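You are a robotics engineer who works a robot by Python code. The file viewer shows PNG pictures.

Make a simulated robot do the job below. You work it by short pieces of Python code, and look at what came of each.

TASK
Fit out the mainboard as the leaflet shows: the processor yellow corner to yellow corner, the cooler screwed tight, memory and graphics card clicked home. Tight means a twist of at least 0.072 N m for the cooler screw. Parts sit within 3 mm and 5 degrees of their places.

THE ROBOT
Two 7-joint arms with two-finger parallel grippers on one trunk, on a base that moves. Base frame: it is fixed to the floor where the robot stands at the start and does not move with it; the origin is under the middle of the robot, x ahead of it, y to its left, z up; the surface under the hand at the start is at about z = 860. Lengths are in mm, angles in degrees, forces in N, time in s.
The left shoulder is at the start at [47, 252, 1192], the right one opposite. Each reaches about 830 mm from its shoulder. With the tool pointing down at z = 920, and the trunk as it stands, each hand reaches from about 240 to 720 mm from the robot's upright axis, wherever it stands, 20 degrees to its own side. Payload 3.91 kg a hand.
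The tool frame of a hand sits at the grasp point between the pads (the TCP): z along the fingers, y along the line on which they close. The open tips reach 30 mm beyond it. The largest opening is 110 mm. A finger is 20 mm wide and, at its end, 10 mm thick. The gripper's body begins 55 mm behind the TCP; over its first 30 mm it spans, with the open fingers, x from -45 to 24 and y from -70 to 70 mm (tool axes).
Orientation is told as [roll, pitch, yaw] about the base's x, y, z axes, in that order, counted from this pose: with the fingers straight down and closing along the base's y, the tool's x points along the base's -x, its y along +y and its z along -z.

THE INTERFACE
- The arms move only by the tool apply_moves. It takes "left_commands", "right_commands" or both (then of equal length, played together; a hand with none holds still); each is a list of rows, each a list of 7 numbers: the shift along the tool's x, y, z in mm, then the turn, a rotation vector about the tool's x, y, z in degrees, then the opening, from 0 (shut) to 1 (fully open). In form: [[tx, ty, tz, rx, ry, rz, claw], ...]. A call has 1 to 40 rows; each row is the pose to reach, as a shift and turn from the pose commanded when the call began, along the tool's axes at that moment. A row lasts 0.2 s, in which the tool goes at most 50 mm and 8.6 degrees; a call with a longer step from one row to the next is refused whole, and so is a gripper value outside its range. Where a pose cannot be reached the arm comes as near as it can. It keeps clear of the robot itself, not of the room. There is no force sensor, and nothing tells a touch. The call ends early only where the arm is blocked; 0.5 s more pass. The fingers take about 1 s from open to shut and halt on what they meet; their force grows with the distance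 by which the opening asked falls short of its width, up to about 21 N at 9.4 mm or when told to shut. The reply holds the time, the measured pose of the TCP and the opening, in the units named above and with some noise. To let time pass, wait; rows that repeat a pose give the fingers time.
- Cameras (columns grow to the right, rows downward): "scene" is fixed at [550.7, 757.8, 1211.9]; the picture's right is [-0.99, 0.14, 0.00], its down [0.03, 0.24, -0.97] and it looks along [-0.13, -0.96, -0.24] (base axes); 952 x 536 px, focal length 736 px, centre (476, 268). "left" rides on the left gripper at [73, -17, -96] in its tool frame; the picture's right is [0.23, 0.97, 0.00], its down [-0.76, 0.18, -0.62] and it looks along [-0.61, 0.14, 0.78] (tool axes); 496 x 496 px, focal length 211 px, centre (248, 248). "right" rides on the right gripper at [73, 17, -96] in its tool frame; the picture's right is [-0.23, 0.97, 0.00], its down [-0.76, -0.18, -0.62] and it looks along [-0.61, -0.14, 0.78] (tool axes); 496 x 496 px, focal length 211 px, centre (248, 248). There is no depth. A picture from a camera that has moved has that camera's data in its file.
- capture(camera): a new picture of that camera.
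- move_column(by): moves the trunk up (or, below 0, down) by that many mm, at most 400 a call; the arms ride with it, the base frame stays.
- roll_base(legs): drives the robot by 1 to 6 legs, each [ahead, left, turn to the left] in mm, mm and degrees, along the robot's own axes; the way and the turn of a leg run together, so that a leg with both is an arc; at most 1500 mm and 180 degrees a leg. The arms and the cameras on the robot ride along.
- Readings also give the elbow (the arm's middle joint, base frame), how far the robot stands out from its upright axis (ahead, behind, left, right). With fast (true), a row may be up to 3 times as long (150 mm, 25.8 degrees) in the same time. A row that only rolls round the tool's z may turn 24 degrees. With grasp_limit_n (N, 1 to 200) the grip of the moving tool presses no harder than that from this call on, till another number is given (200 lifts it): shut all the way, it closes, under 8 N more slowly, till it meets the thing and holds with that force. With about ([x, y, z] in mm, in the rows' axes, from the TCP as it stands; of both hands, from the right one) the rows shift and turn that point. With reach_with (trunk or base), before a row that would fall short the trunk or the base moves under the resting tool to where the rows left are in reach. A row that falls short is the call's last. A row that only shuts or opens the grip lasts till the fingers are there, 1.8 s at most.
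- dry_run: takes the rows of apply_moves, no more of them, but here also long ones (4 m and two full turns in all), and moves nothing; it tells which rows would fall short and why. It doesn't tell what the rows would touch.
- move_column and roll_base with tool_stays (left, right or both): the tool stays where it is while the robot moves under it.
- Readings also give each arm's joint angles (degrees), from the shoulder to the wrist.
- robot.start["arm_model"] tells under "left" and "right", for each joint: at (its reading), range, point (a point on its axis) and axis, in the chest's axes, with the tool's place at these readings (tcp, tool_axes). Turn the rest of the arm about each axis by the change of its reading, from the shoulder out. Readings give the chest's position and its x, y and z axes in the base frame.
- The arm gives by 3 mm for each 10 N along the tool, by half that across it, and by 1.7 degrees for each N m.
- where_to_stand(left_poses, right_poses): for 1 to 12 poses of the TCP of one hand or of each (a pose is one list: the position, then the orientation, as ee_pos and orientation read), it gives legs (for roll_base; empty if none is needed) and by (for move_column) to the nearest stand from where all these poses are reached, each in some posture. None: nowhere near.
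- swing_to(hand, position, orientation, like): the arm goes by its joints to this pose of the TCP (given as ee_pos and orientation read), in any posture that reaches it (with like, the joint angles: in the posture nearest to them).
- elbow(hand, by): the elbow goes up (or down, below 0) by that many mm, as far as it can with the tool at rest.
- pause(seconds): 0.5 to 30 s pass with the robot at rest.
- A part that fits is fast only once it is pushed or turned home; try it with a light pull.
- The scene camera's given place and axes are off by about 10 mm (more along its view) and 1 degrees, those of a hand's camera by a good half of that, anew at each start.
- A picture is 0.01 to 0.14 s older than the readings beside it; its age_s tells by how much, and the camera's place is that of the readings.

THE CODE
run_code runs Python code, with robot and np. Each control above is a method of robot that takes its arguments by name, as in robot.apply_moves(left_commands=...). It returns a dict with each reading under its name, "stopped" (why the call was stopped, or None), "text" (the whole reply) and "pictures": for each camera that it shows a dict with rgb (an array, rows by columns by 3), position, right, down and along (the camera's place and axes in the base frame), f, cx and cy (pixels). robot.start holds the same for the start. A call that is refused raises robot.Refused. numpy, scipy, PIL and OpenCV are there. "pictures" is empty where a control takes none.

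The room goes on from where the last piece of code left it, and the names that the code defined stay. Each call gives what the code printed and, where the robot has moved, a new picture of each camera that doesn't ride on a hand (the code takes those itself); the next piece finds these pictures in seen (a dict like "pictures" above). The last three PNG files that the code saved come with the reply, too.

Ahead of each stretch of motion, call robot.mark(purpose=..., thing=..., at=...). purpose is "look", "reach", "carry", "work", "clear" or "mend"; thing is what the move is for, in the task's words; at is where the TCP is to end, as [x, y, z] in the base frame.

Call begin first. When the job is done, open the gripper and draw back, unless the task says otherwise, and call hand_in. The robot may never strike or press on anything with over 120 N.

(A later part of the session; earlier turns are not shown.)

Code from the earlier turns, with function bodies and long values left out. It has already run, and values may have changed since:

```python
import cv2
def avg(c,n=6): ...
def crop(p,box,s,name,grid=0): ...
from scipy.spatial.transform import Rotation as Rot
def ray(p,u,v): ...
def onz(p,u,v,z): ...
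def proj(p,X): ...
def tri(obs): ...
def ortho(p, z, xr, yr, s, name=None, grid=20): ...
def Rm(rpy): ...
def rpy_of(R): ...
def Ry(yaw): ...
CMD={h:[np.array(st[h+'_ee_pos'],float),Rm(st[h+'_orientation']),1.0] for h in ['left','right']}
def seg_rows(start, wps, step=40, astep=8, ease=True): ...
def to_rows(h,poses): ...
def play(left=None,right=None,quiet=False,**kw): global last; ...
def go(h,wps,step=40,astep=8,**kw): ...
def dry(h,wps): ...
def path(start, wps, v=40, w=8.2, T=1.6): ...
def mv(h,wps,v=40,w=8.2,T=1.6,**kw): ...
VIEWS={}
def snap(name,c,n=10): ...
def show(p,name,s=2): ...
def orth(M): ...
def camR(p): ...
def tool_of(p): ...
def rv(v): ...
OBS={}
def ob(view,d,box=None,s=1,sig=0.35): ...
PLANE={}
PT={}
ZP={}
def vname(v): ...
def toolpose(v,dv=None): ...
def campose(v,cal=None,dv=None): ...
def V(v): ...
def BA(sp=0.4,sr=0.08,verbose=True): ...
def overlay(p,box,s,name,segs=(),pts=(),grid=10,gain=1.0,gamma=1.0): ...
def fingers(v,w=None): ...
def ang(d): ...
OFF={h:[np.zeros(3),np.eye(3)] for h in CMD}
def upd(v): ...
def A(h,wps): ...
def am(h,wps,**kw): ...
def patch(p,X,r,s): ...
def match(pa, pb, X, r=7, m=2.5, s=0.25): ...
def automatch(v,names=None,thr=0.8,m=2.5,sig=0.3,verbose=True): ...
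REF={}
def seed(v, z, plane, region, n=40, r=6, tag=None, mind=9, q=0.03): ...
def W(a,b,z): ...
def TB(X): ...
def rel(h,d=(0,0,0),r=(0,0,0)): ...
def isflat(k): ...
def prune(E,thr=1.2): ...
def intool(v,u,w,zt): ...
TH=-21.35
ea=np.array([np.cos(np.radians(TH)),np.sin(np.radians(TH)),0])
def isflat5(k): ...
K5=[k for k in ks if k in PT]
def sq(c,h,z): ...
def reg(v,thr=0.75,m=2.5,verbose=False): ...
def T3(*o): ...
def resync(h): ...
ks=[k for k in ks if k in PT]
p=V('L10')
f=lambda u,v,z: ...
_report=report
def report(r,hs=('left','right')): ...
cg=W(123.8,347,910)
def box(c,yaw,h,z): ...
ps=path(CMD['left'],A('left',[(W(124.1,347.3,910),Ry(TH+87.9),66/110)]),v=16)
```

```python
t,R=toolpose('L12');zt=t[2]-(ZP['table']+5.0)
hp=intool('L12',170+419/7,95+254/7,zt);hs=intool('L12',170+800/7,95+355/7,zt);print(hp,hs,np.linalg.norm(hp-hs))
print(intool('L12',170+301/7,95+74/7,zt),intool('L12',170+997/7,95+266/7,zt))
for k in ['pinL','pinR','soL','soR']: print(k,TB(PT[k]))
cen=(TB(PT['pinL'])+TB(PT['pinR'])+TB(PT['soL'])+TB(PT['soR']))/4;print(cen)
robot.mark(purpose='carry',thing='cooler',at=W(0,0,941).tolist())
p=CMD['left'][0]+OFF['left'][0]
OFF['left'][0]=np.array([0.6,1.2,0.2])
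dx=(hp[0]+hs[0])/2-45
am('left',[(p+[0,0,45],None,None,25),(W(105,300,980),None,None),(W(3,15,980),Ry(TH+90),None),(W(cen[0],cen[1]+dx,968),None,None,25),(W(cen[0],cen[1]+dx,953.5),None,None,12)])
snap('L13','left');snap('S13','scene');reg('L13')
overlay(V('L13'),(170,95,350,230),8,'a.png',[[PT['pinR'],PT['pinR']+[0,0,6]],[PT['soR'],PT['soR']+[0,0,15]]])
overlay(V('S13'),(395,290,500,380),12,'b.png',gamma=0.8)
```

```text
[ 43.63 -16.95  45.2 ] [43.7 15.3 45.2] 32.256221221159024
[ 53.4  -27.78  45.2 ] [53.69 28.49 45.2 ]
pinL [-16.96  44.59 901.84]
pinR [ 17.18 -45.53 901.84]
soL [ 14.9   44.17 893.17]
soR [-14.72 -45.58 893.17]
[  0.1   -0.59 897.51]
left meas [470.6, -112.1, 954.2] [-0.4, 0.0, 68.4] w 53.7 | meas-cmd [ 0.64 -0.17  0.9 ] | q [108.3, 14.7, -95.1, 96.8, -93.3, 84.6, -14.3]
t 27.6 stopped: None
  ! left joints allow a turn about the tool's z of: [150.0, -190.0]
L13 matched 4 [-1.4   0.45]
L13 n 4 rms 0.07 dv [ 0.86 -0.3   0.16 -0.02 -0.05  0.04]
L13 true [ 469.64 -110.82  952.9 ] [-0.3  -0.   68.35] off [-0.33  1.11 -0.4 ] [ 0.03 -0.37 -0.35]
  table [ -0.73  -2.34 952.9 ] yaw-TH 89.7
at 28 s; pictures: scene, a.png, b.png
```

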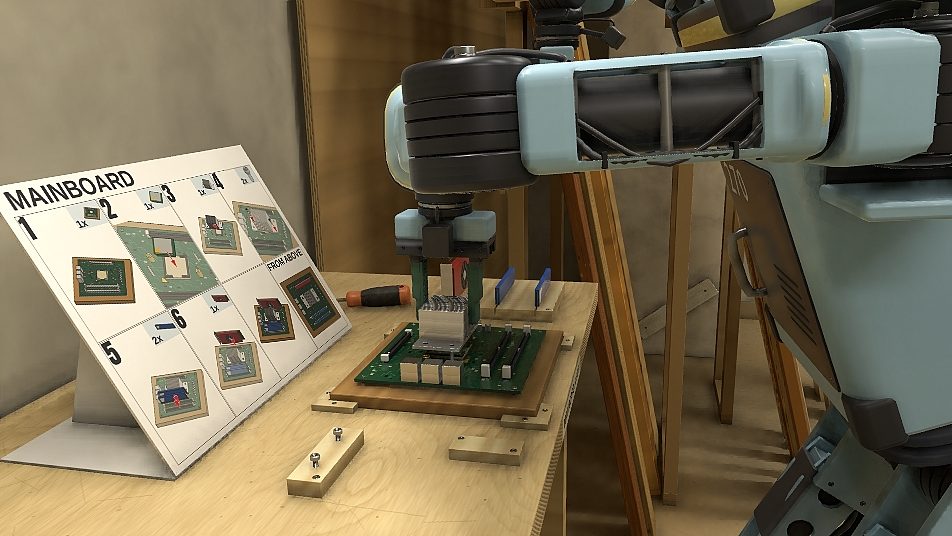

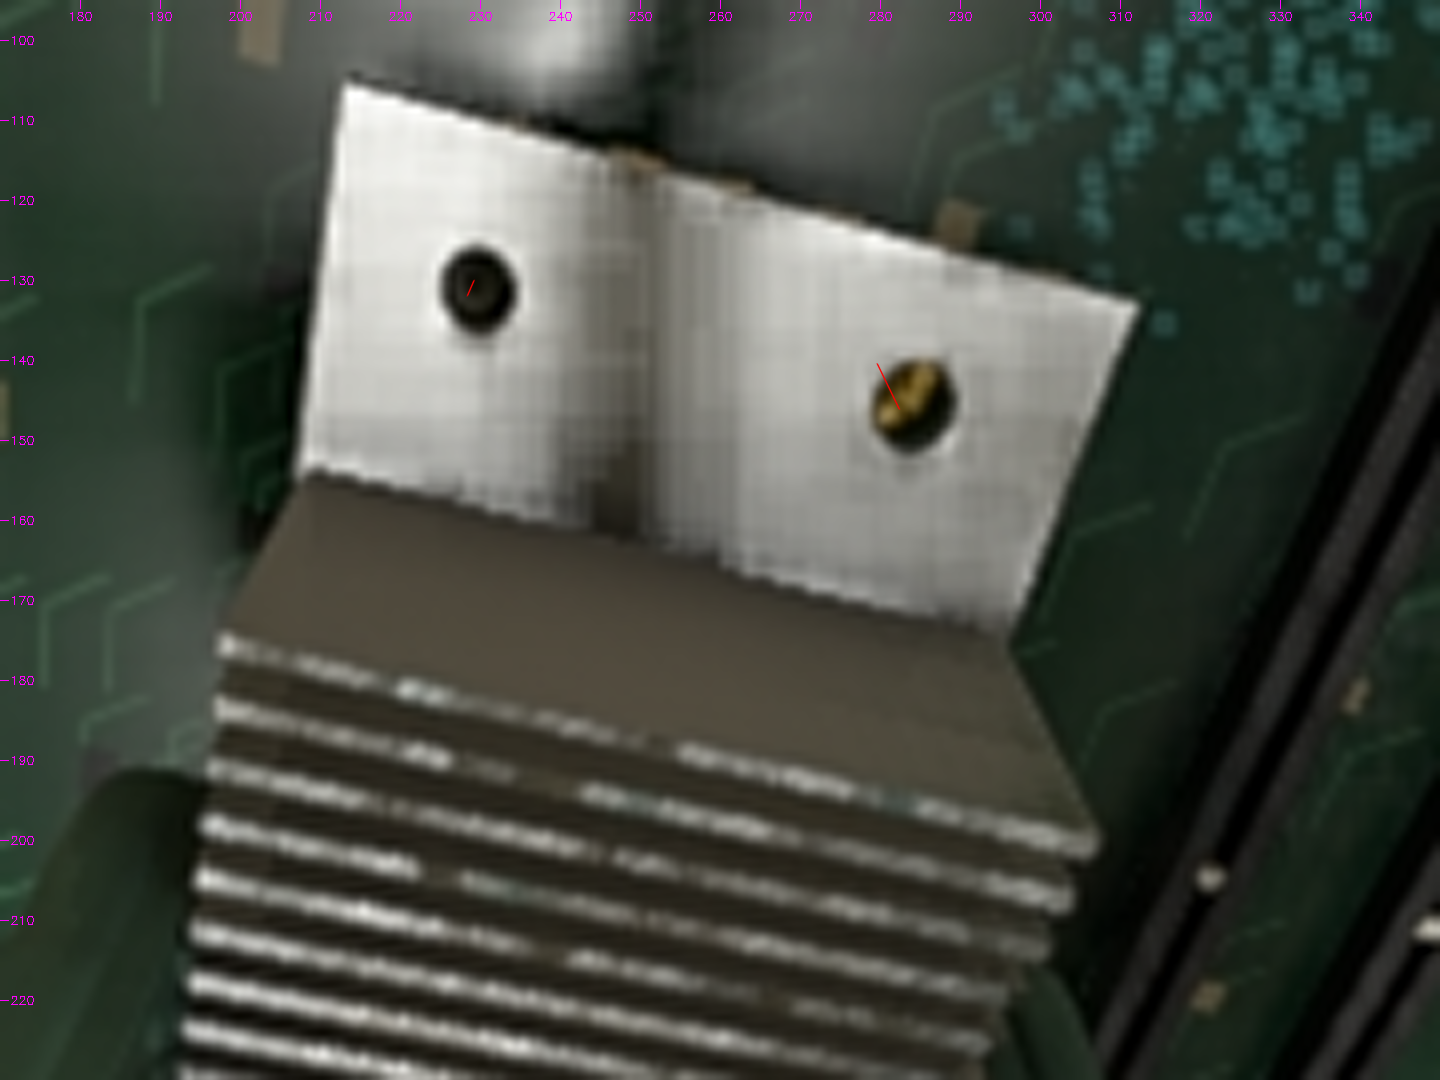

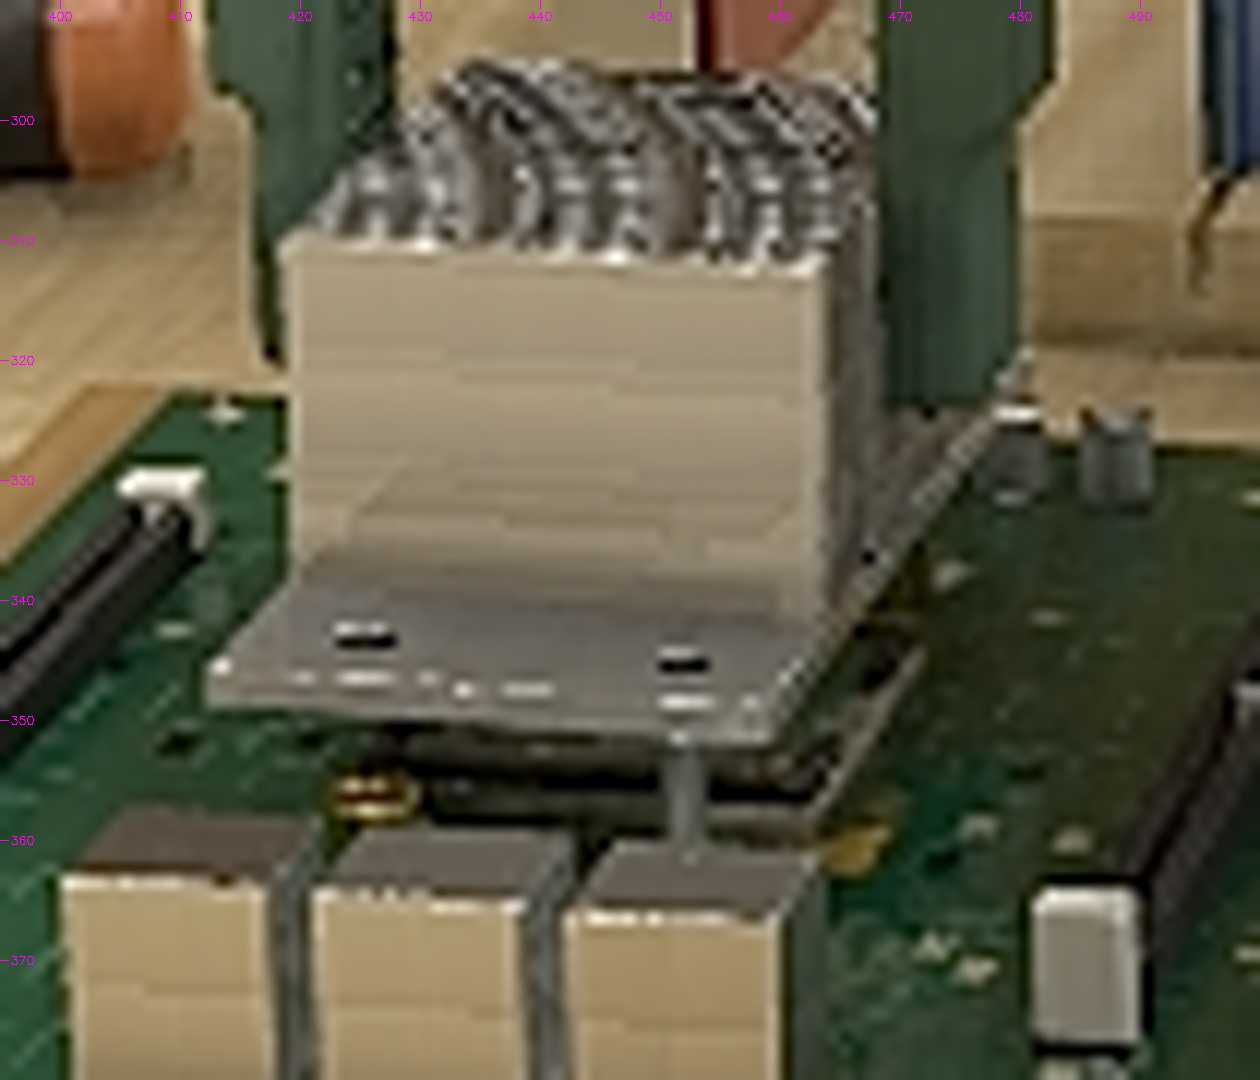

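```python
p=V('L13')
overlay(p,(110,20,496,290),4,'a.png',pts=[PT[k] for k in ['lat1R','lat2R','latG','key1','key2','bs_NR','bs_NL','bs_FL','bs_FR','lat1L','cap1','cap6']]+[PT[k] for k in K5],gamma=0.6,grid=20)
```

```text
at 28 s; pictures: a.png
```

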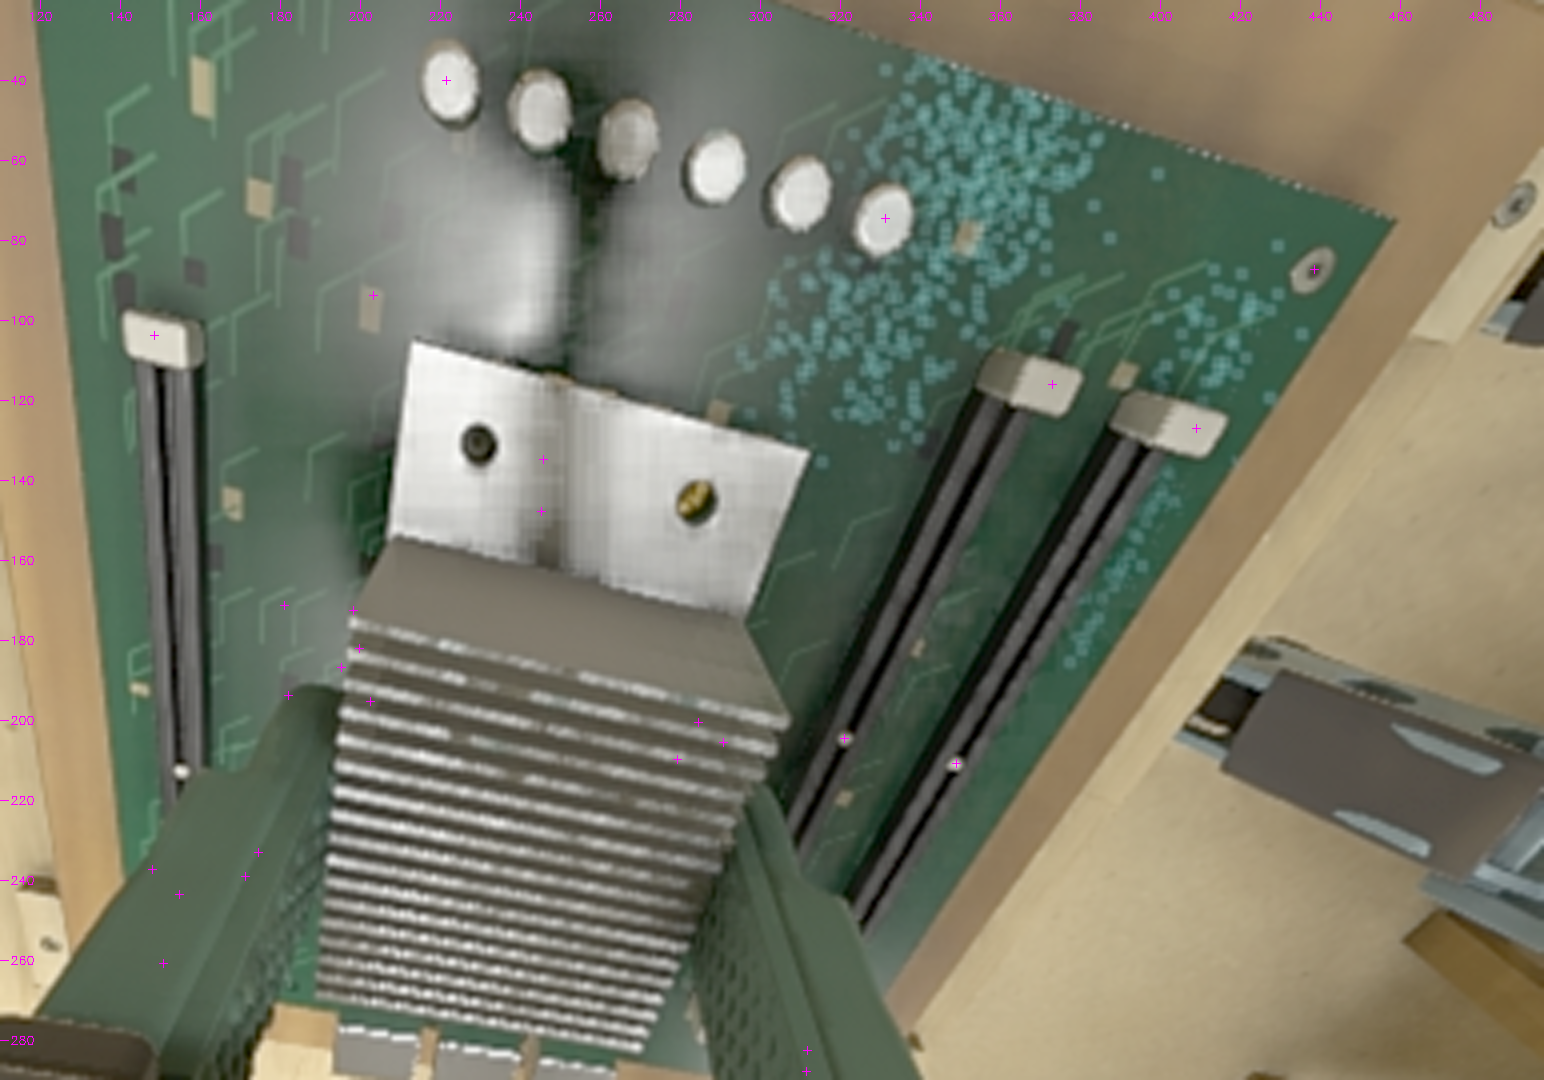

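```python
def flatboard(a,b,m=0):
    if -94-m<a<-50+m and abs(b)<80+m: return False
    if abs(a)<27+m and abs(b)<27+m: return False
    if 58-m<a<78+m and -53-m<b<64+m: return False
    if -93<b<-72+m and -40<a<42: return False
    if b>66-m and -48<a<52: return False
    if abs(abs(a)-16)<8+m and abs(abs(b)-45)<8+m: return False
    return -101<a<80 and abs(b)<96
def finger_mask(v,u,w,m=8):
    h=VIEWS[v]['cam'];wd=VIEWS[v]['read'][h+'_gripper_width'];t,R=toolpose(v);p=V(v)
    if w>(272+0.135*u if h=='left' else 312-0.13*u)-m-8: return True
    for s in (-1,1):
        pts=np.array([(x,s*(wd/2+y),z) for x in(-11,11) for y,z in [(0,30),(11,30),(15,2),(0,-55),(19,-55)]],float)
        hull=cv2.convexHull(proj(p,t+pts@R.T).astype(np.float32))
        if cv2.pointPolygonTest(hull,(float(u),float(w)),True)>-m: return True
    return False
def gridseed(v,z,plane,region,ok,step=7,r=4,tag=None):
    p=V(v);out=[]
    for a in np.arange(region[0],region[1],step):
        for b in np.arange(region[2],region[3],step):
            if not ok(a,b): continue
            X=W(a,b,z);q=patch(p,X,r,0.25)
            if q is None: continue
            u,w=proj(p,X)
            if finger_mask(v,u,w): continue
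            q=cv2.GaussianBlur(q,(0,0),2)-cv2.GaussianBlur(q,(0,0),8);gx,gy=np.gradient(q)
            ev=np.linalg.eigvalsh([[(gx*gx).mean(),(gx*gy).mean()],[(gx*gy).mean(),(gy*gy).mean()]])
            out.append((ev[0],a,b,X,u,w))
    return out
def addseeds(v,cands,plane,r,n,tag):
    cands=sorted(cands,key=lambda c:-c[0])[:n];ks=[]
    for i,(e,a,b,X,u,w) in enumerate(cands):
        k=f'{tag}{i}';OBS[k]={v:(u,w,0.3)};PT[k]=X.copy();PLANE[k]=plane;REF[k]=(v,r);ks.append(k)
    return ks
def cyan(v,u,w):
    q=VIEWS[v]['rgb'][max(0,int(w)-7):int(w)+8,max(0,int(u)-7):int(u)+8].astype(int)
    return ((q[...,2]-q[...,0]>35)&(q[...,2]>85)).sum()>1
c=[x for x in gridseed('L8',ZP['board'],'board',(-98,84,-94,94),lambda a,b:flatboard(a,b,1)) if not cyan('L8',x[4],x[5])]
K8=addseeds('L8',c,'board',4,110,'b8_');print(len(c))
for v in ['L5','L6','L7','L13']: automatch(v,K8,0.78,m=1.5)
ob('L13',dict(cap6=(449,81),cap1=(885,219),bs_NR=(1314,270),lat1R=(1195,428),lat2R=(1052,385),latG=(154,336),key1=(955,765),key2=(844,739),blk3=(1516,204)),(110,20),4,0.5)
reg('L13')
for k in ['pinL','pinR','soL','soR']: print(k,TB(PT[k]))
p=V('L13');t,R=toolpose('L13')
hp=intool('L13',170+479/8,95+290/8,zt);hs=intool('L13',170+914/8,95+405/8,zt);print(hp,hs)
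def holes(v):
    t,R=toolpose(v);d=(hs-hp)/np.linalg.norm(hs-hp);n=np.array([d[1],-d[0],0]);mid=(hp+hs)/2
    c=mid+d*1.2-n*45
    return {k:TB(t+R@x)-TB(PT[k]) for k,x in dict(pinR=hp,soR=hs,pinL=2*c-hp,soL=2*c-hs).items()}
print(holes('L13'))
```

```text
195
L5 matched 14 [0.18 0.02]
L6 matched 39 [0.01 0.01]
L7 matched 37 [-0.03 -0.01]
L13 matched 21 [-0.03  0.02]
L13 matched 0 
L13 n 34 rms 0.09 dv [ 0.82 -0.32  0.25 -0.03 -0.03  0.09]
L13 true [ 469.6  -110.84  952.99] [-0.29  0.01 68.4 ] off [-0.37  1.09 -0.31] [ 0.03 -0.35 -0.3 ]
  table [ -0.76  -2.37 952.99] yaw-TH 89.75
pinL [-17.1   44.56 901.83]
pinR [ 16.9  -45.58 901.83]
soL [ 14.75  44.11 893.17]
soR [-14.97 -45.59 893.17]
[ 43.66 -16.94  45.2 ] [43.73 15.28 45.2 ]
{'pinR': array([-0.69, -0.52,  6.05]), 'soR': array([-1.02, -0.44, 14.55]), 'pinL': array([-1.11, -0.6 ,  5.87]), 'soL': array([-0.75, -0.21, 14.69])}
at 28 s; pictures: none, as the robot has not moved
```

```python
Rt=Ry(TH+89.8)
mid_w=(PT['pinR']+PT['soR'])/2;tp=mid_w-Rt@((hp+hs)/2);tp=tp+0.05*ea
print(TB(tp))
am('left',[([tp[0],tp[1],951.5],Rt,None,2),([tp[0],tp[1],941.0],None,None,3)],T=1)
snap('L14','left');snap('S14','scene');reg('L14')
print(holes('L14'))
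overlay(V('L14'),(170,95,350,230),8,'a.png',[[PT['pinR'],PT['pinR']+[0,0,-5.6]],[PT['soR'],PT['soR']+[0,0,3]]])
overlay(V('S14'),(395,290,500,380),12,'b.png',gamma=0.8)
```

```text
[  0.34  -1.89 942.7 ]
left meas [471.2, -112.5, 941.6] [0.3, 0.0, 68.9] w 53.7 | meas-cmd [ 0.04 -0.62  0.29] | q [107.2, 14.5, -95.7, 95.7, -93.9, 83.9, -14.5]
t 29.1 stopped: None
  ! left joints allow a turn about the tool's z of: [150.0, -190.0]
L14 matched 26 [ 0.36 -0.82]
L14 n 25 rms 0.11 dv [-0.19  0.66 -0.21  0.04  0.01 -0.02]
L14 true [ 471.12 -111.2   941.72] [ 0.24 -0.08 68.88] off [-0.04  0.68  0.41] [ 0.19 -0.16  0.13]
  table [  0.79  -2.15 941.72] yaw-TH 90.23
{'pinR': array([ 0.73, -0.01, -5.41]), 'soR': array([ 0.41, -0.19,  3.38]), 'pinL': array([-0.41, -0.4 , -5.13]), 'soL': array([-0.06,  0.24,  3.39])}
at 29 s; pictures: scene, a.png, b.png
```

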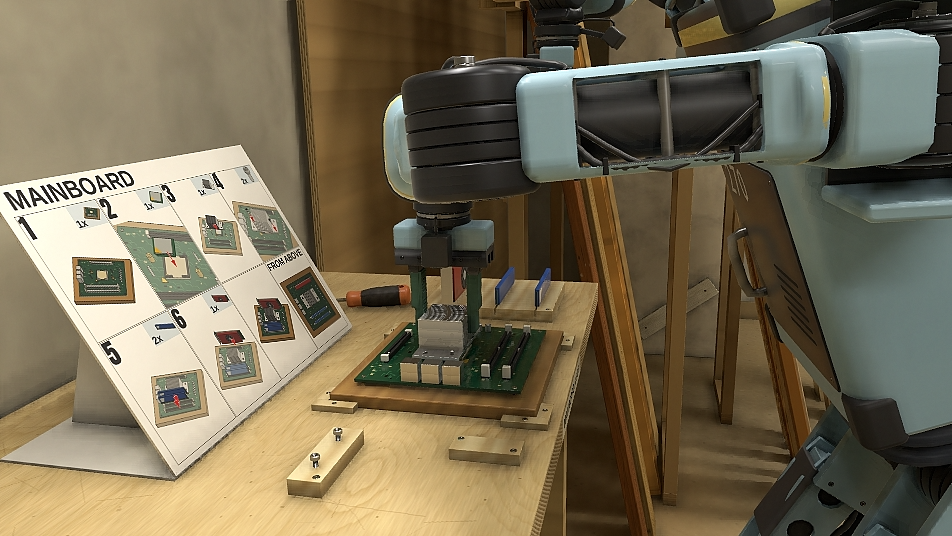

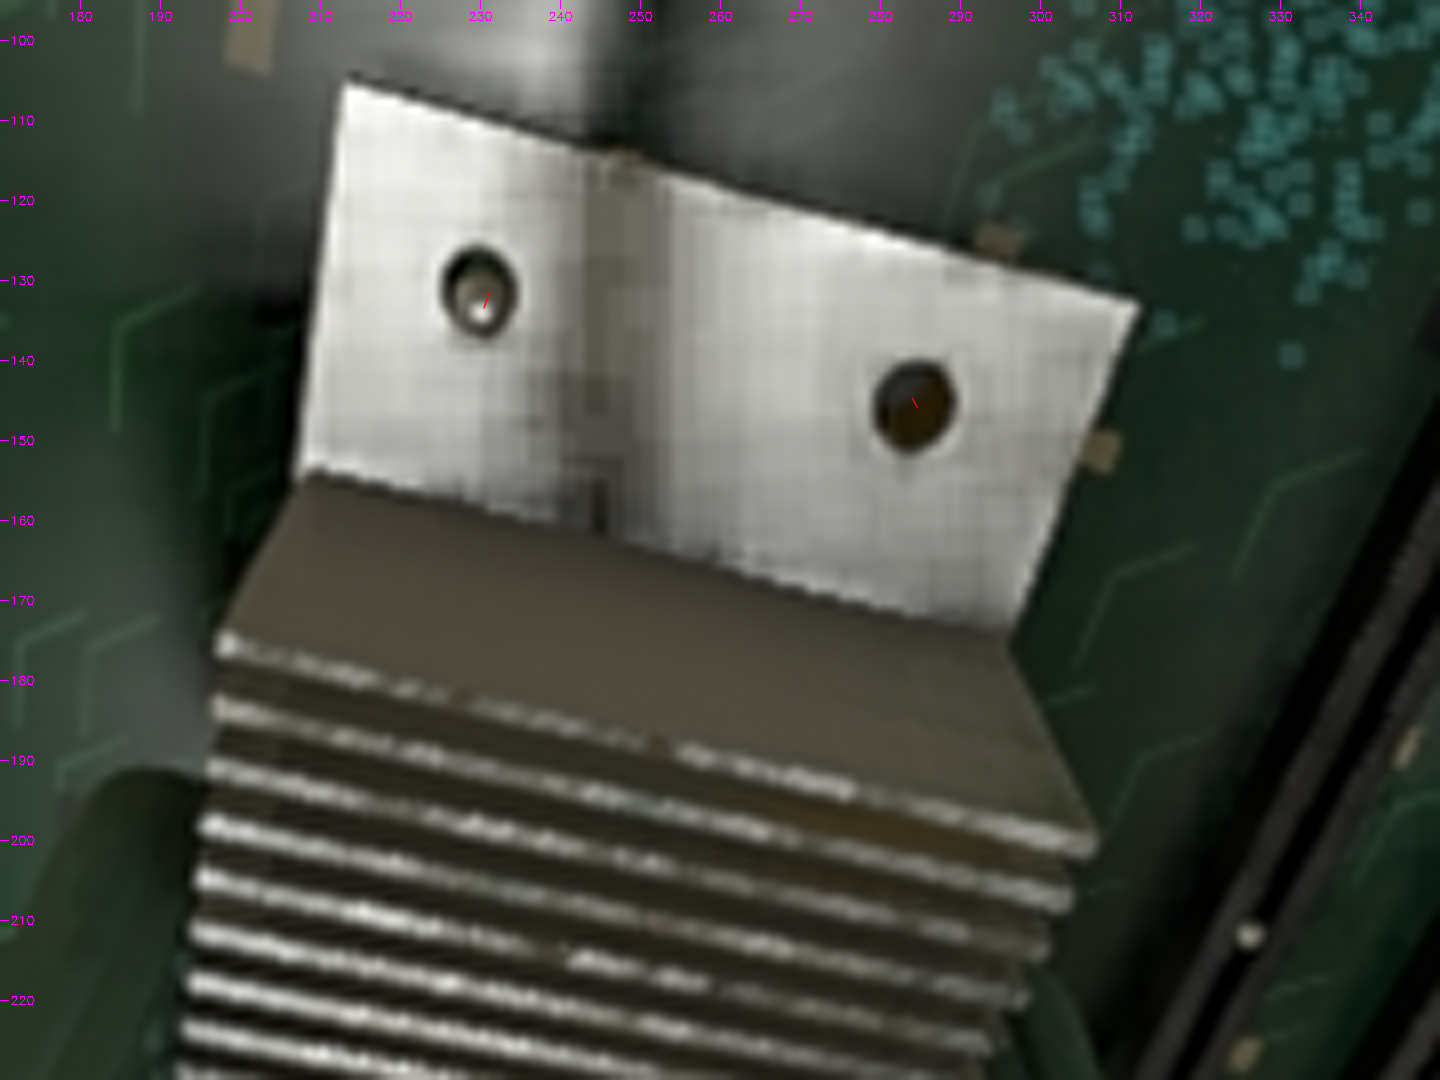

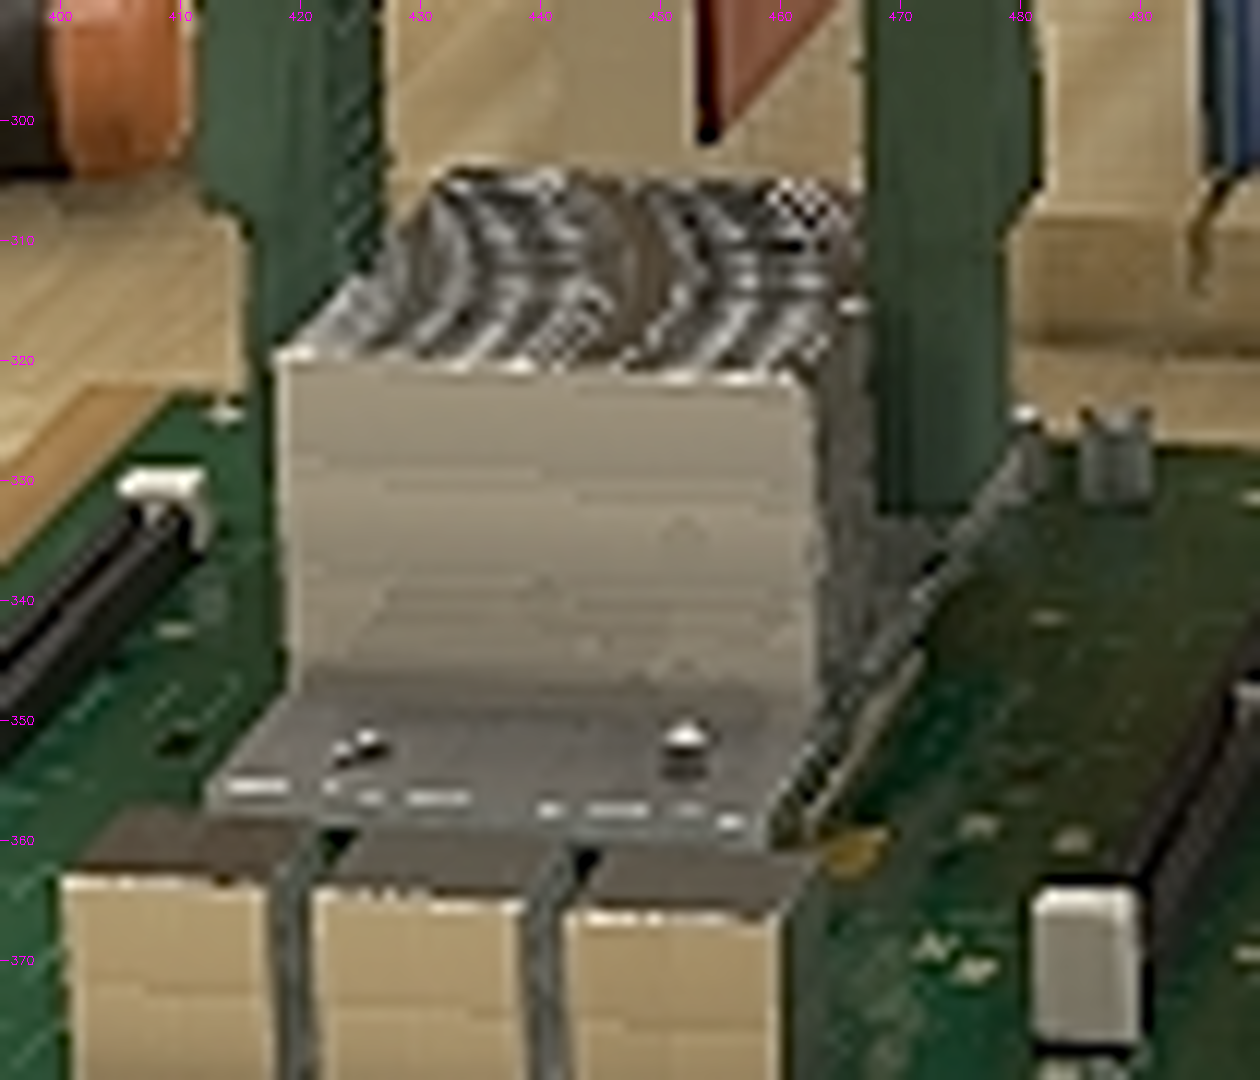

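```python
p,R=rel('left',(0,0.1,0.8),(0,0,0.3))
play(left=[(p,R,0.0),(p,R,0.0),(p,R,63/110)])
snap('L15','left');snap('S15','scene');reg('L15')
overlay(V('L15'),(170,95,350,230),8,'a.png',[[PT['pinR'],PT['pinR']+[0,0,-5.6]],[PT['soR'],PT['soR']+[0,0,3]]])
overlay(V('S15'),(395,290,500,380),12,'b.png',gamma=0.8)
```

```text
left meas [470.4, -112.3, 941.0] [0.2, 0.0, 68.6] w 62.5 | meas-cmd [-0.66 -0.45  0.49] | q [107.1, 14.5, -95.8, 95.7, -94.0, 83.8, -14.9]
t 30.0 stopped: None
  ! left joints allow a turn about the tool's z of: [150.0, -190.0]
L15 matched 28 [ 0.32 -0.52]
L15 n 27 rms 0.1 dv [ 0.1   0.39 -1.    0.06 -0.01 -0.06]
L15 true [ 470.98 -111.27  940.67] [ 0.25 -0.14 68.54] off [-0.07  0.58  0.15] [ 0.25 -0.17  0.08]
  table [  0.69  -2.27 940.67] yaw-TH 89.89
at 30 s; pictures: scene, a.png, b.png
```

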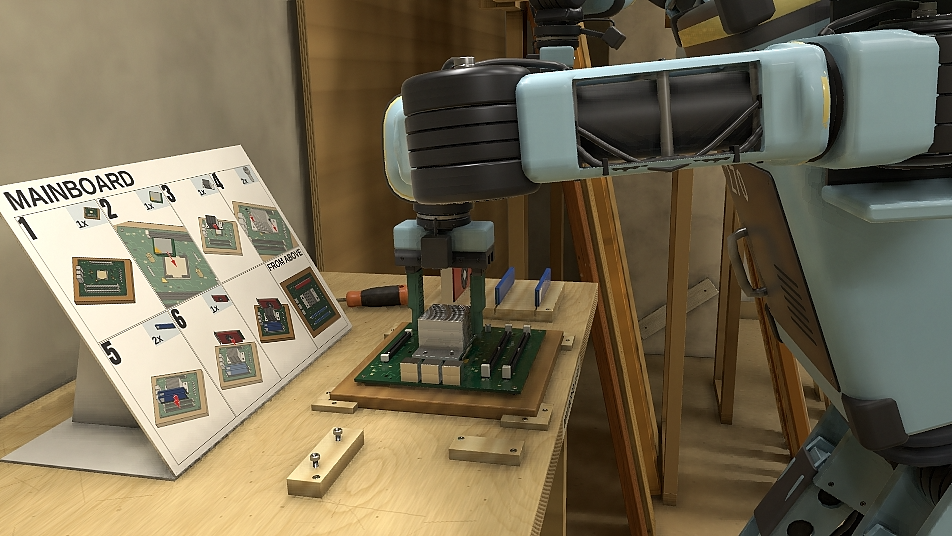

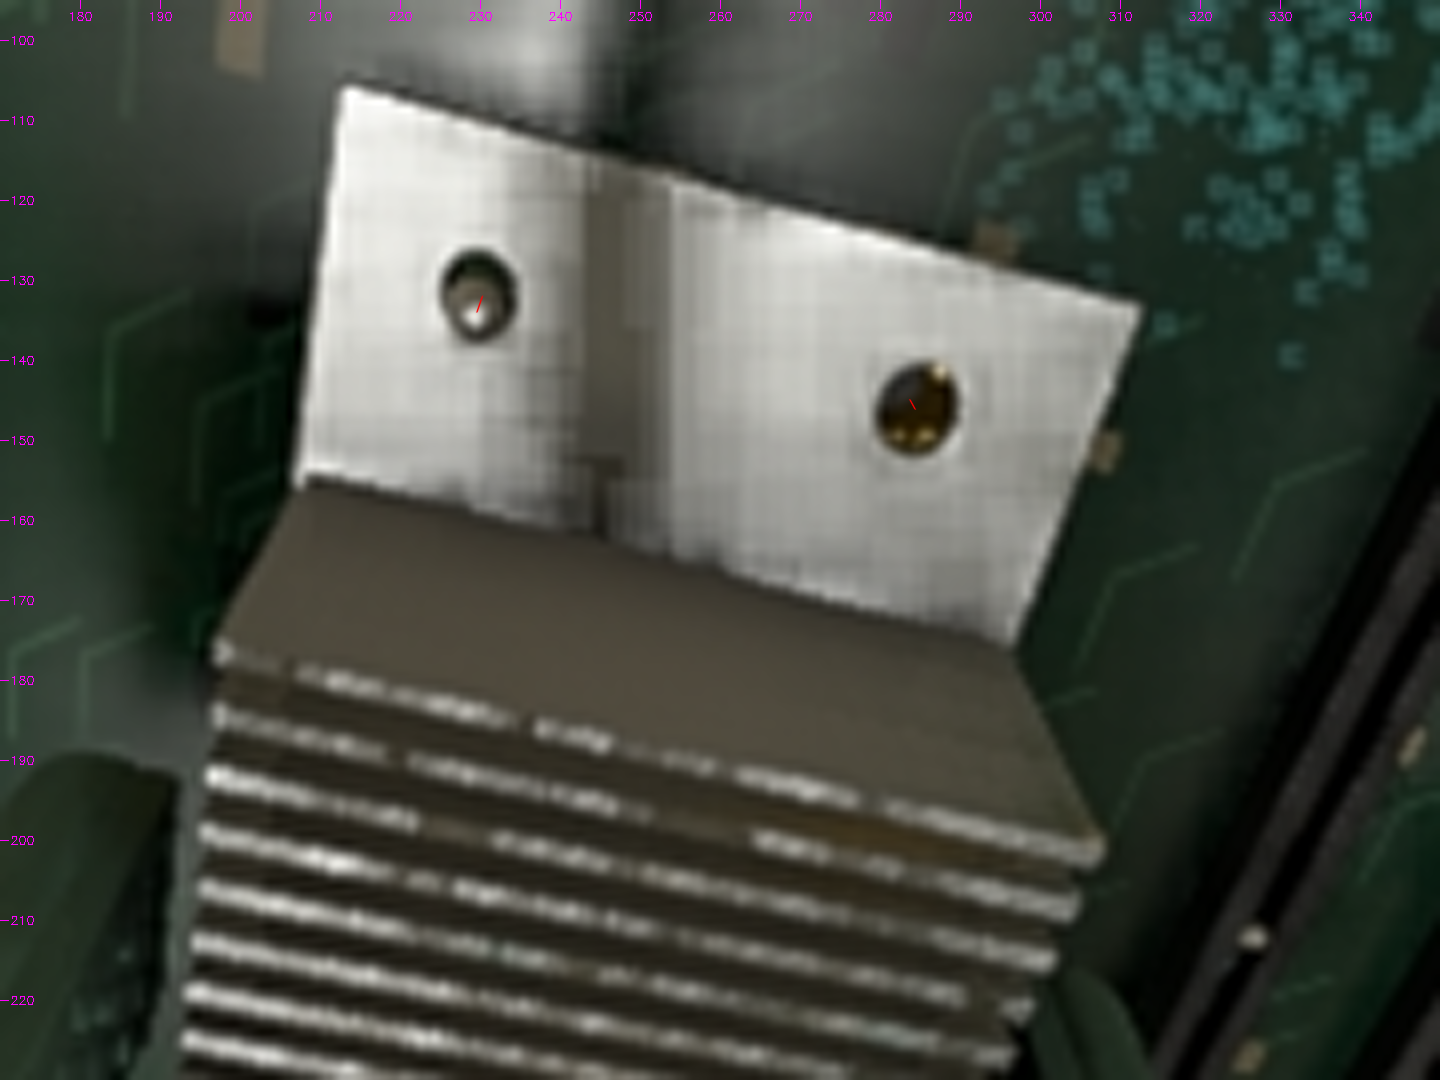

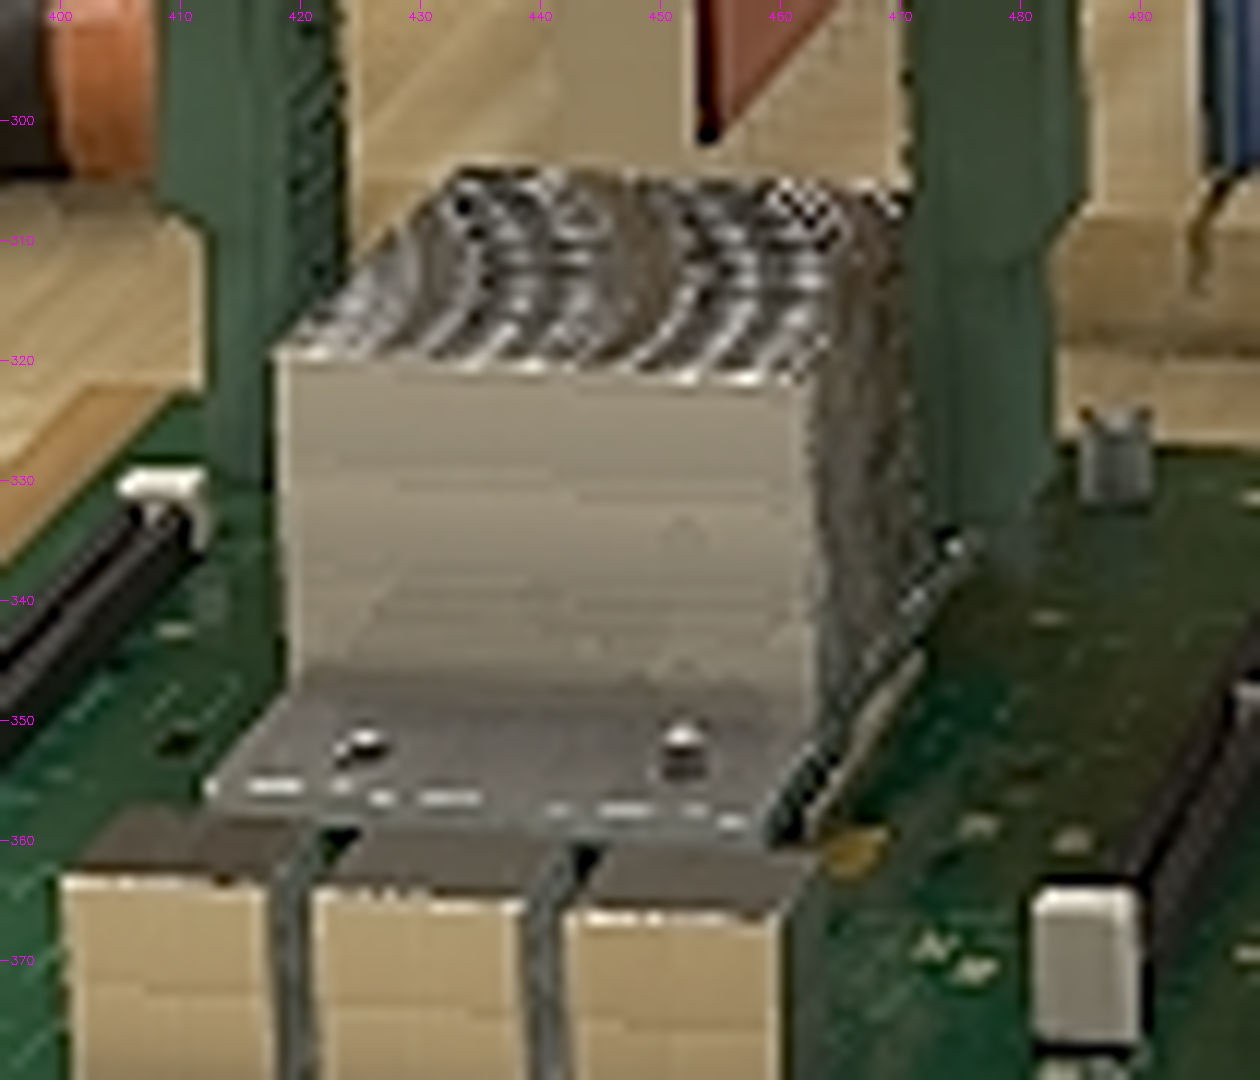

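```python
print(TB(PT['scr1']),TB(PT['sb1']),TB(PT['sb2']))
s1=TB(PT['scr1'])
robot.mark(purpose='reach',thing='cooler screw',at=W(s1[0],s1[1],909.5).tolist())
OFF['left']=[np.array([0.1,0.9,0.2]),np.eye(3)]
am('left',[(W(0.7,-2.3,985),None,None,25),(W(25,110,985),Ry(TH+90),40/110),(W(s1[0],s1[1]-5,950),None,24/110),(W(s1[0],s1[1],926),None,20/110,15)])
snap('L16','left');snap('S16','scene');upd('L16')
p=V('L16')
overlay(p,(190,120,310,260),10,'a.png',pts=[PT['scr1'],PT['sb1']])
show(p,'b.png')
```

```text
[ 47.75 224.33 885.75] [ 56.63 206.41 875.9 ] [ 38.69 292.91 875.62]
left meas [597.7, 81.6, 925.6] [-0.3, 0.1, 68.5] w 20.2 | meas-cmd [ 0.49 -0.14 -0.2 ] | q [106.1, 41.9, -96.4, 94.1, -94.3, 80.7, -43.9]
t 32.8 stopped: None
  ! left joints allow a turn about the tool's z of: [120.0, -210.0]
L16 true [597.65  81.98 925.44] [-0.3   0.06 68.52] off [ 0.44  0.24 -0.36] [-0.17 -0.26 -0.13]
at 33 s; pictures: scene, a.png, b.png
```

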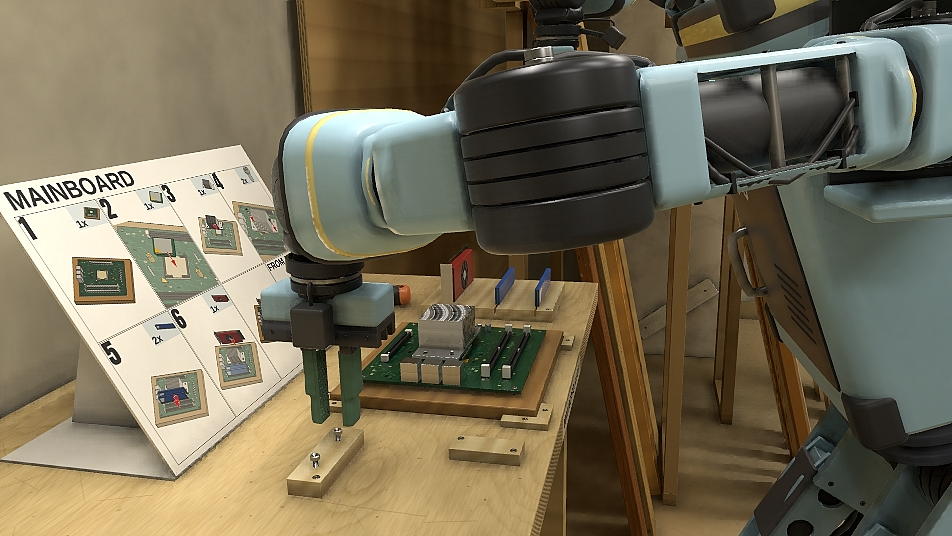

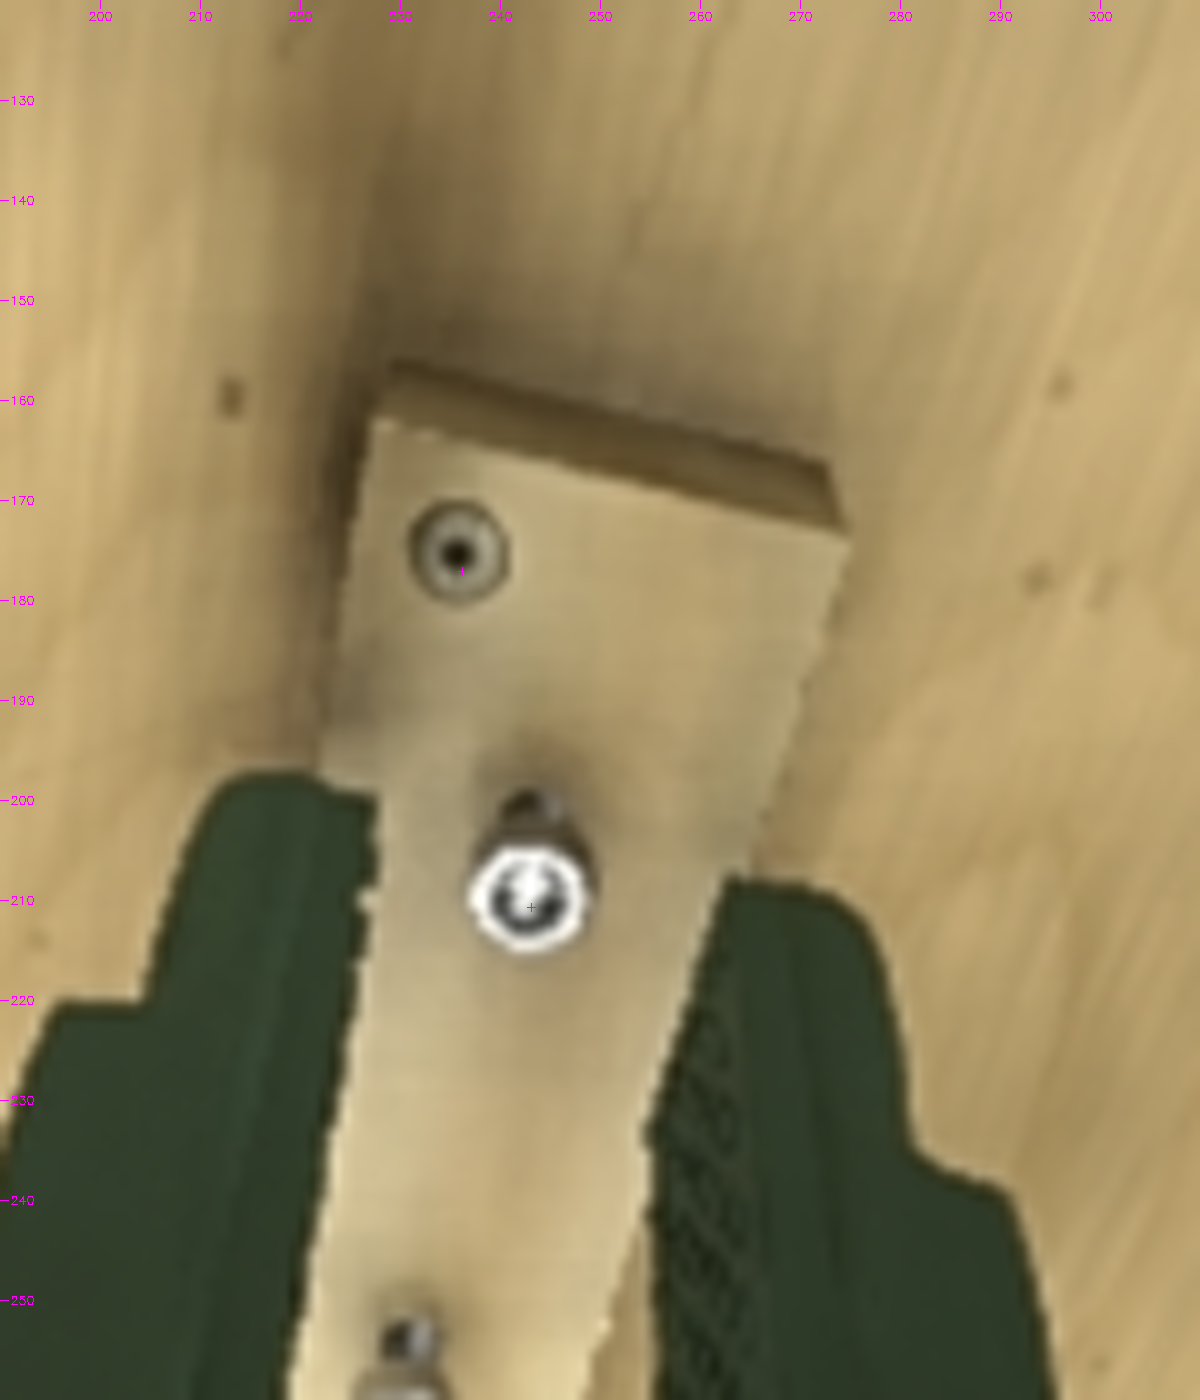

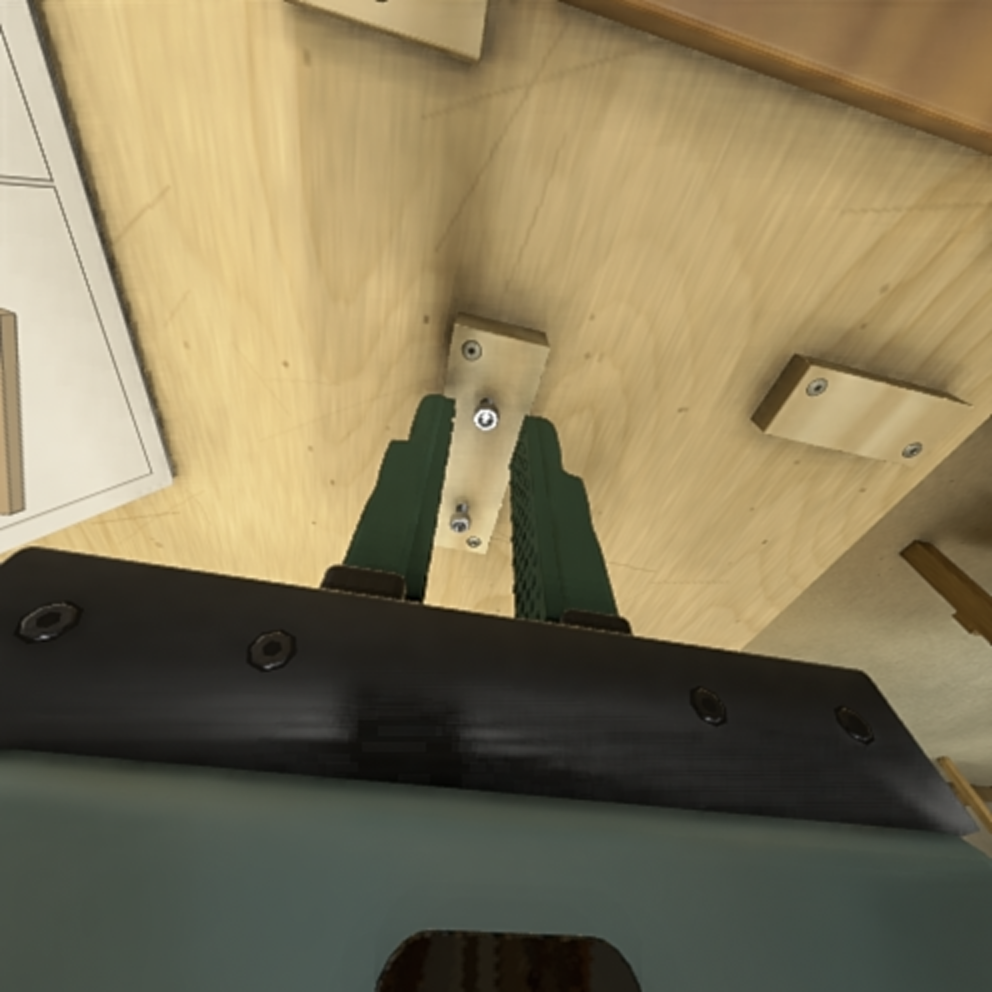

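```python
ob('L16',dict(sb1=(458,553),scr1=(529,898),spE=(231,398),spF=(1061,386),spG=(1037,579)),(190,120),10)
ob('L10',dict(spE=(341,112),spG=(1040,337)),(275,100),10,0.5)
ob('L1',dict(spE=(772,130)),(0,100),10,0.5)
PLANE['spE']=PLANE['spG']='table'
ob('L16',dict(cb2=(817,386),cb1=(912,450),sb2=(474.5,542)),(0,0),2,0.6)
reg('L16')
print(TB(PT['scr1']),TB(PT['sb1']))
t,R=toolpose('L16');print(R.T@(PT['scr1']-t))
s=PT['scr1']
ps=path(CMD['left'],A('left',[([s[0],s[1],s[2]+30-5.0],Ry(TH+90),14/110)]),v=8,T=1)
play(left=ps)
snap('L17','left');snap('S17','scene');upd('L17')
overlay(V('L17'),(210,170,280,250),14,'a.png',fingers('L17'),pts=[PT['scr1'],PT['sb1']])
overlay(V('S17'),(305,400,370,470),14,'b.png')
```

```text
L16 matched 2 [ 0.12 -1.11]
L16 n 9 rms 0.23 dv [-0.02  0.69  0.25  0.04  0.03 -0.05]
L16 true [597.62  82.67 925.68] [-0.26  0.04 68.46] off [ 0.41  0.93 -0.12] [-0.13 -0.23 -0.19]
  table [ 48.03 224.47 925.68] yaw-TH 89.81
[ 47.73 224.28 885.78] [ 56.69 206.2  875.66]
[ 0.17  0.48 39.9 ]
left meas [597.8, 80.8, 910.8] [0.0, 0.0, 68.7] w 13.9 | meas-cmd [ 0.95 -0.87 -0.1 ] | q [104.7, 41.4, -96.8, 93.2, -95.1, 79.6, -43.7]
t 33.7 stopped: None
  ! left joints allow a turn about the tool's z of: [120.0, -210.0]
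L17 true [596.44  81.94 911.13] [ 0.    0.06 68.85] off [-0.42  0.27  0.23] [-0.18 -0.2   0.01]
at 34 s; pictures: scene, a.png, b.png
```

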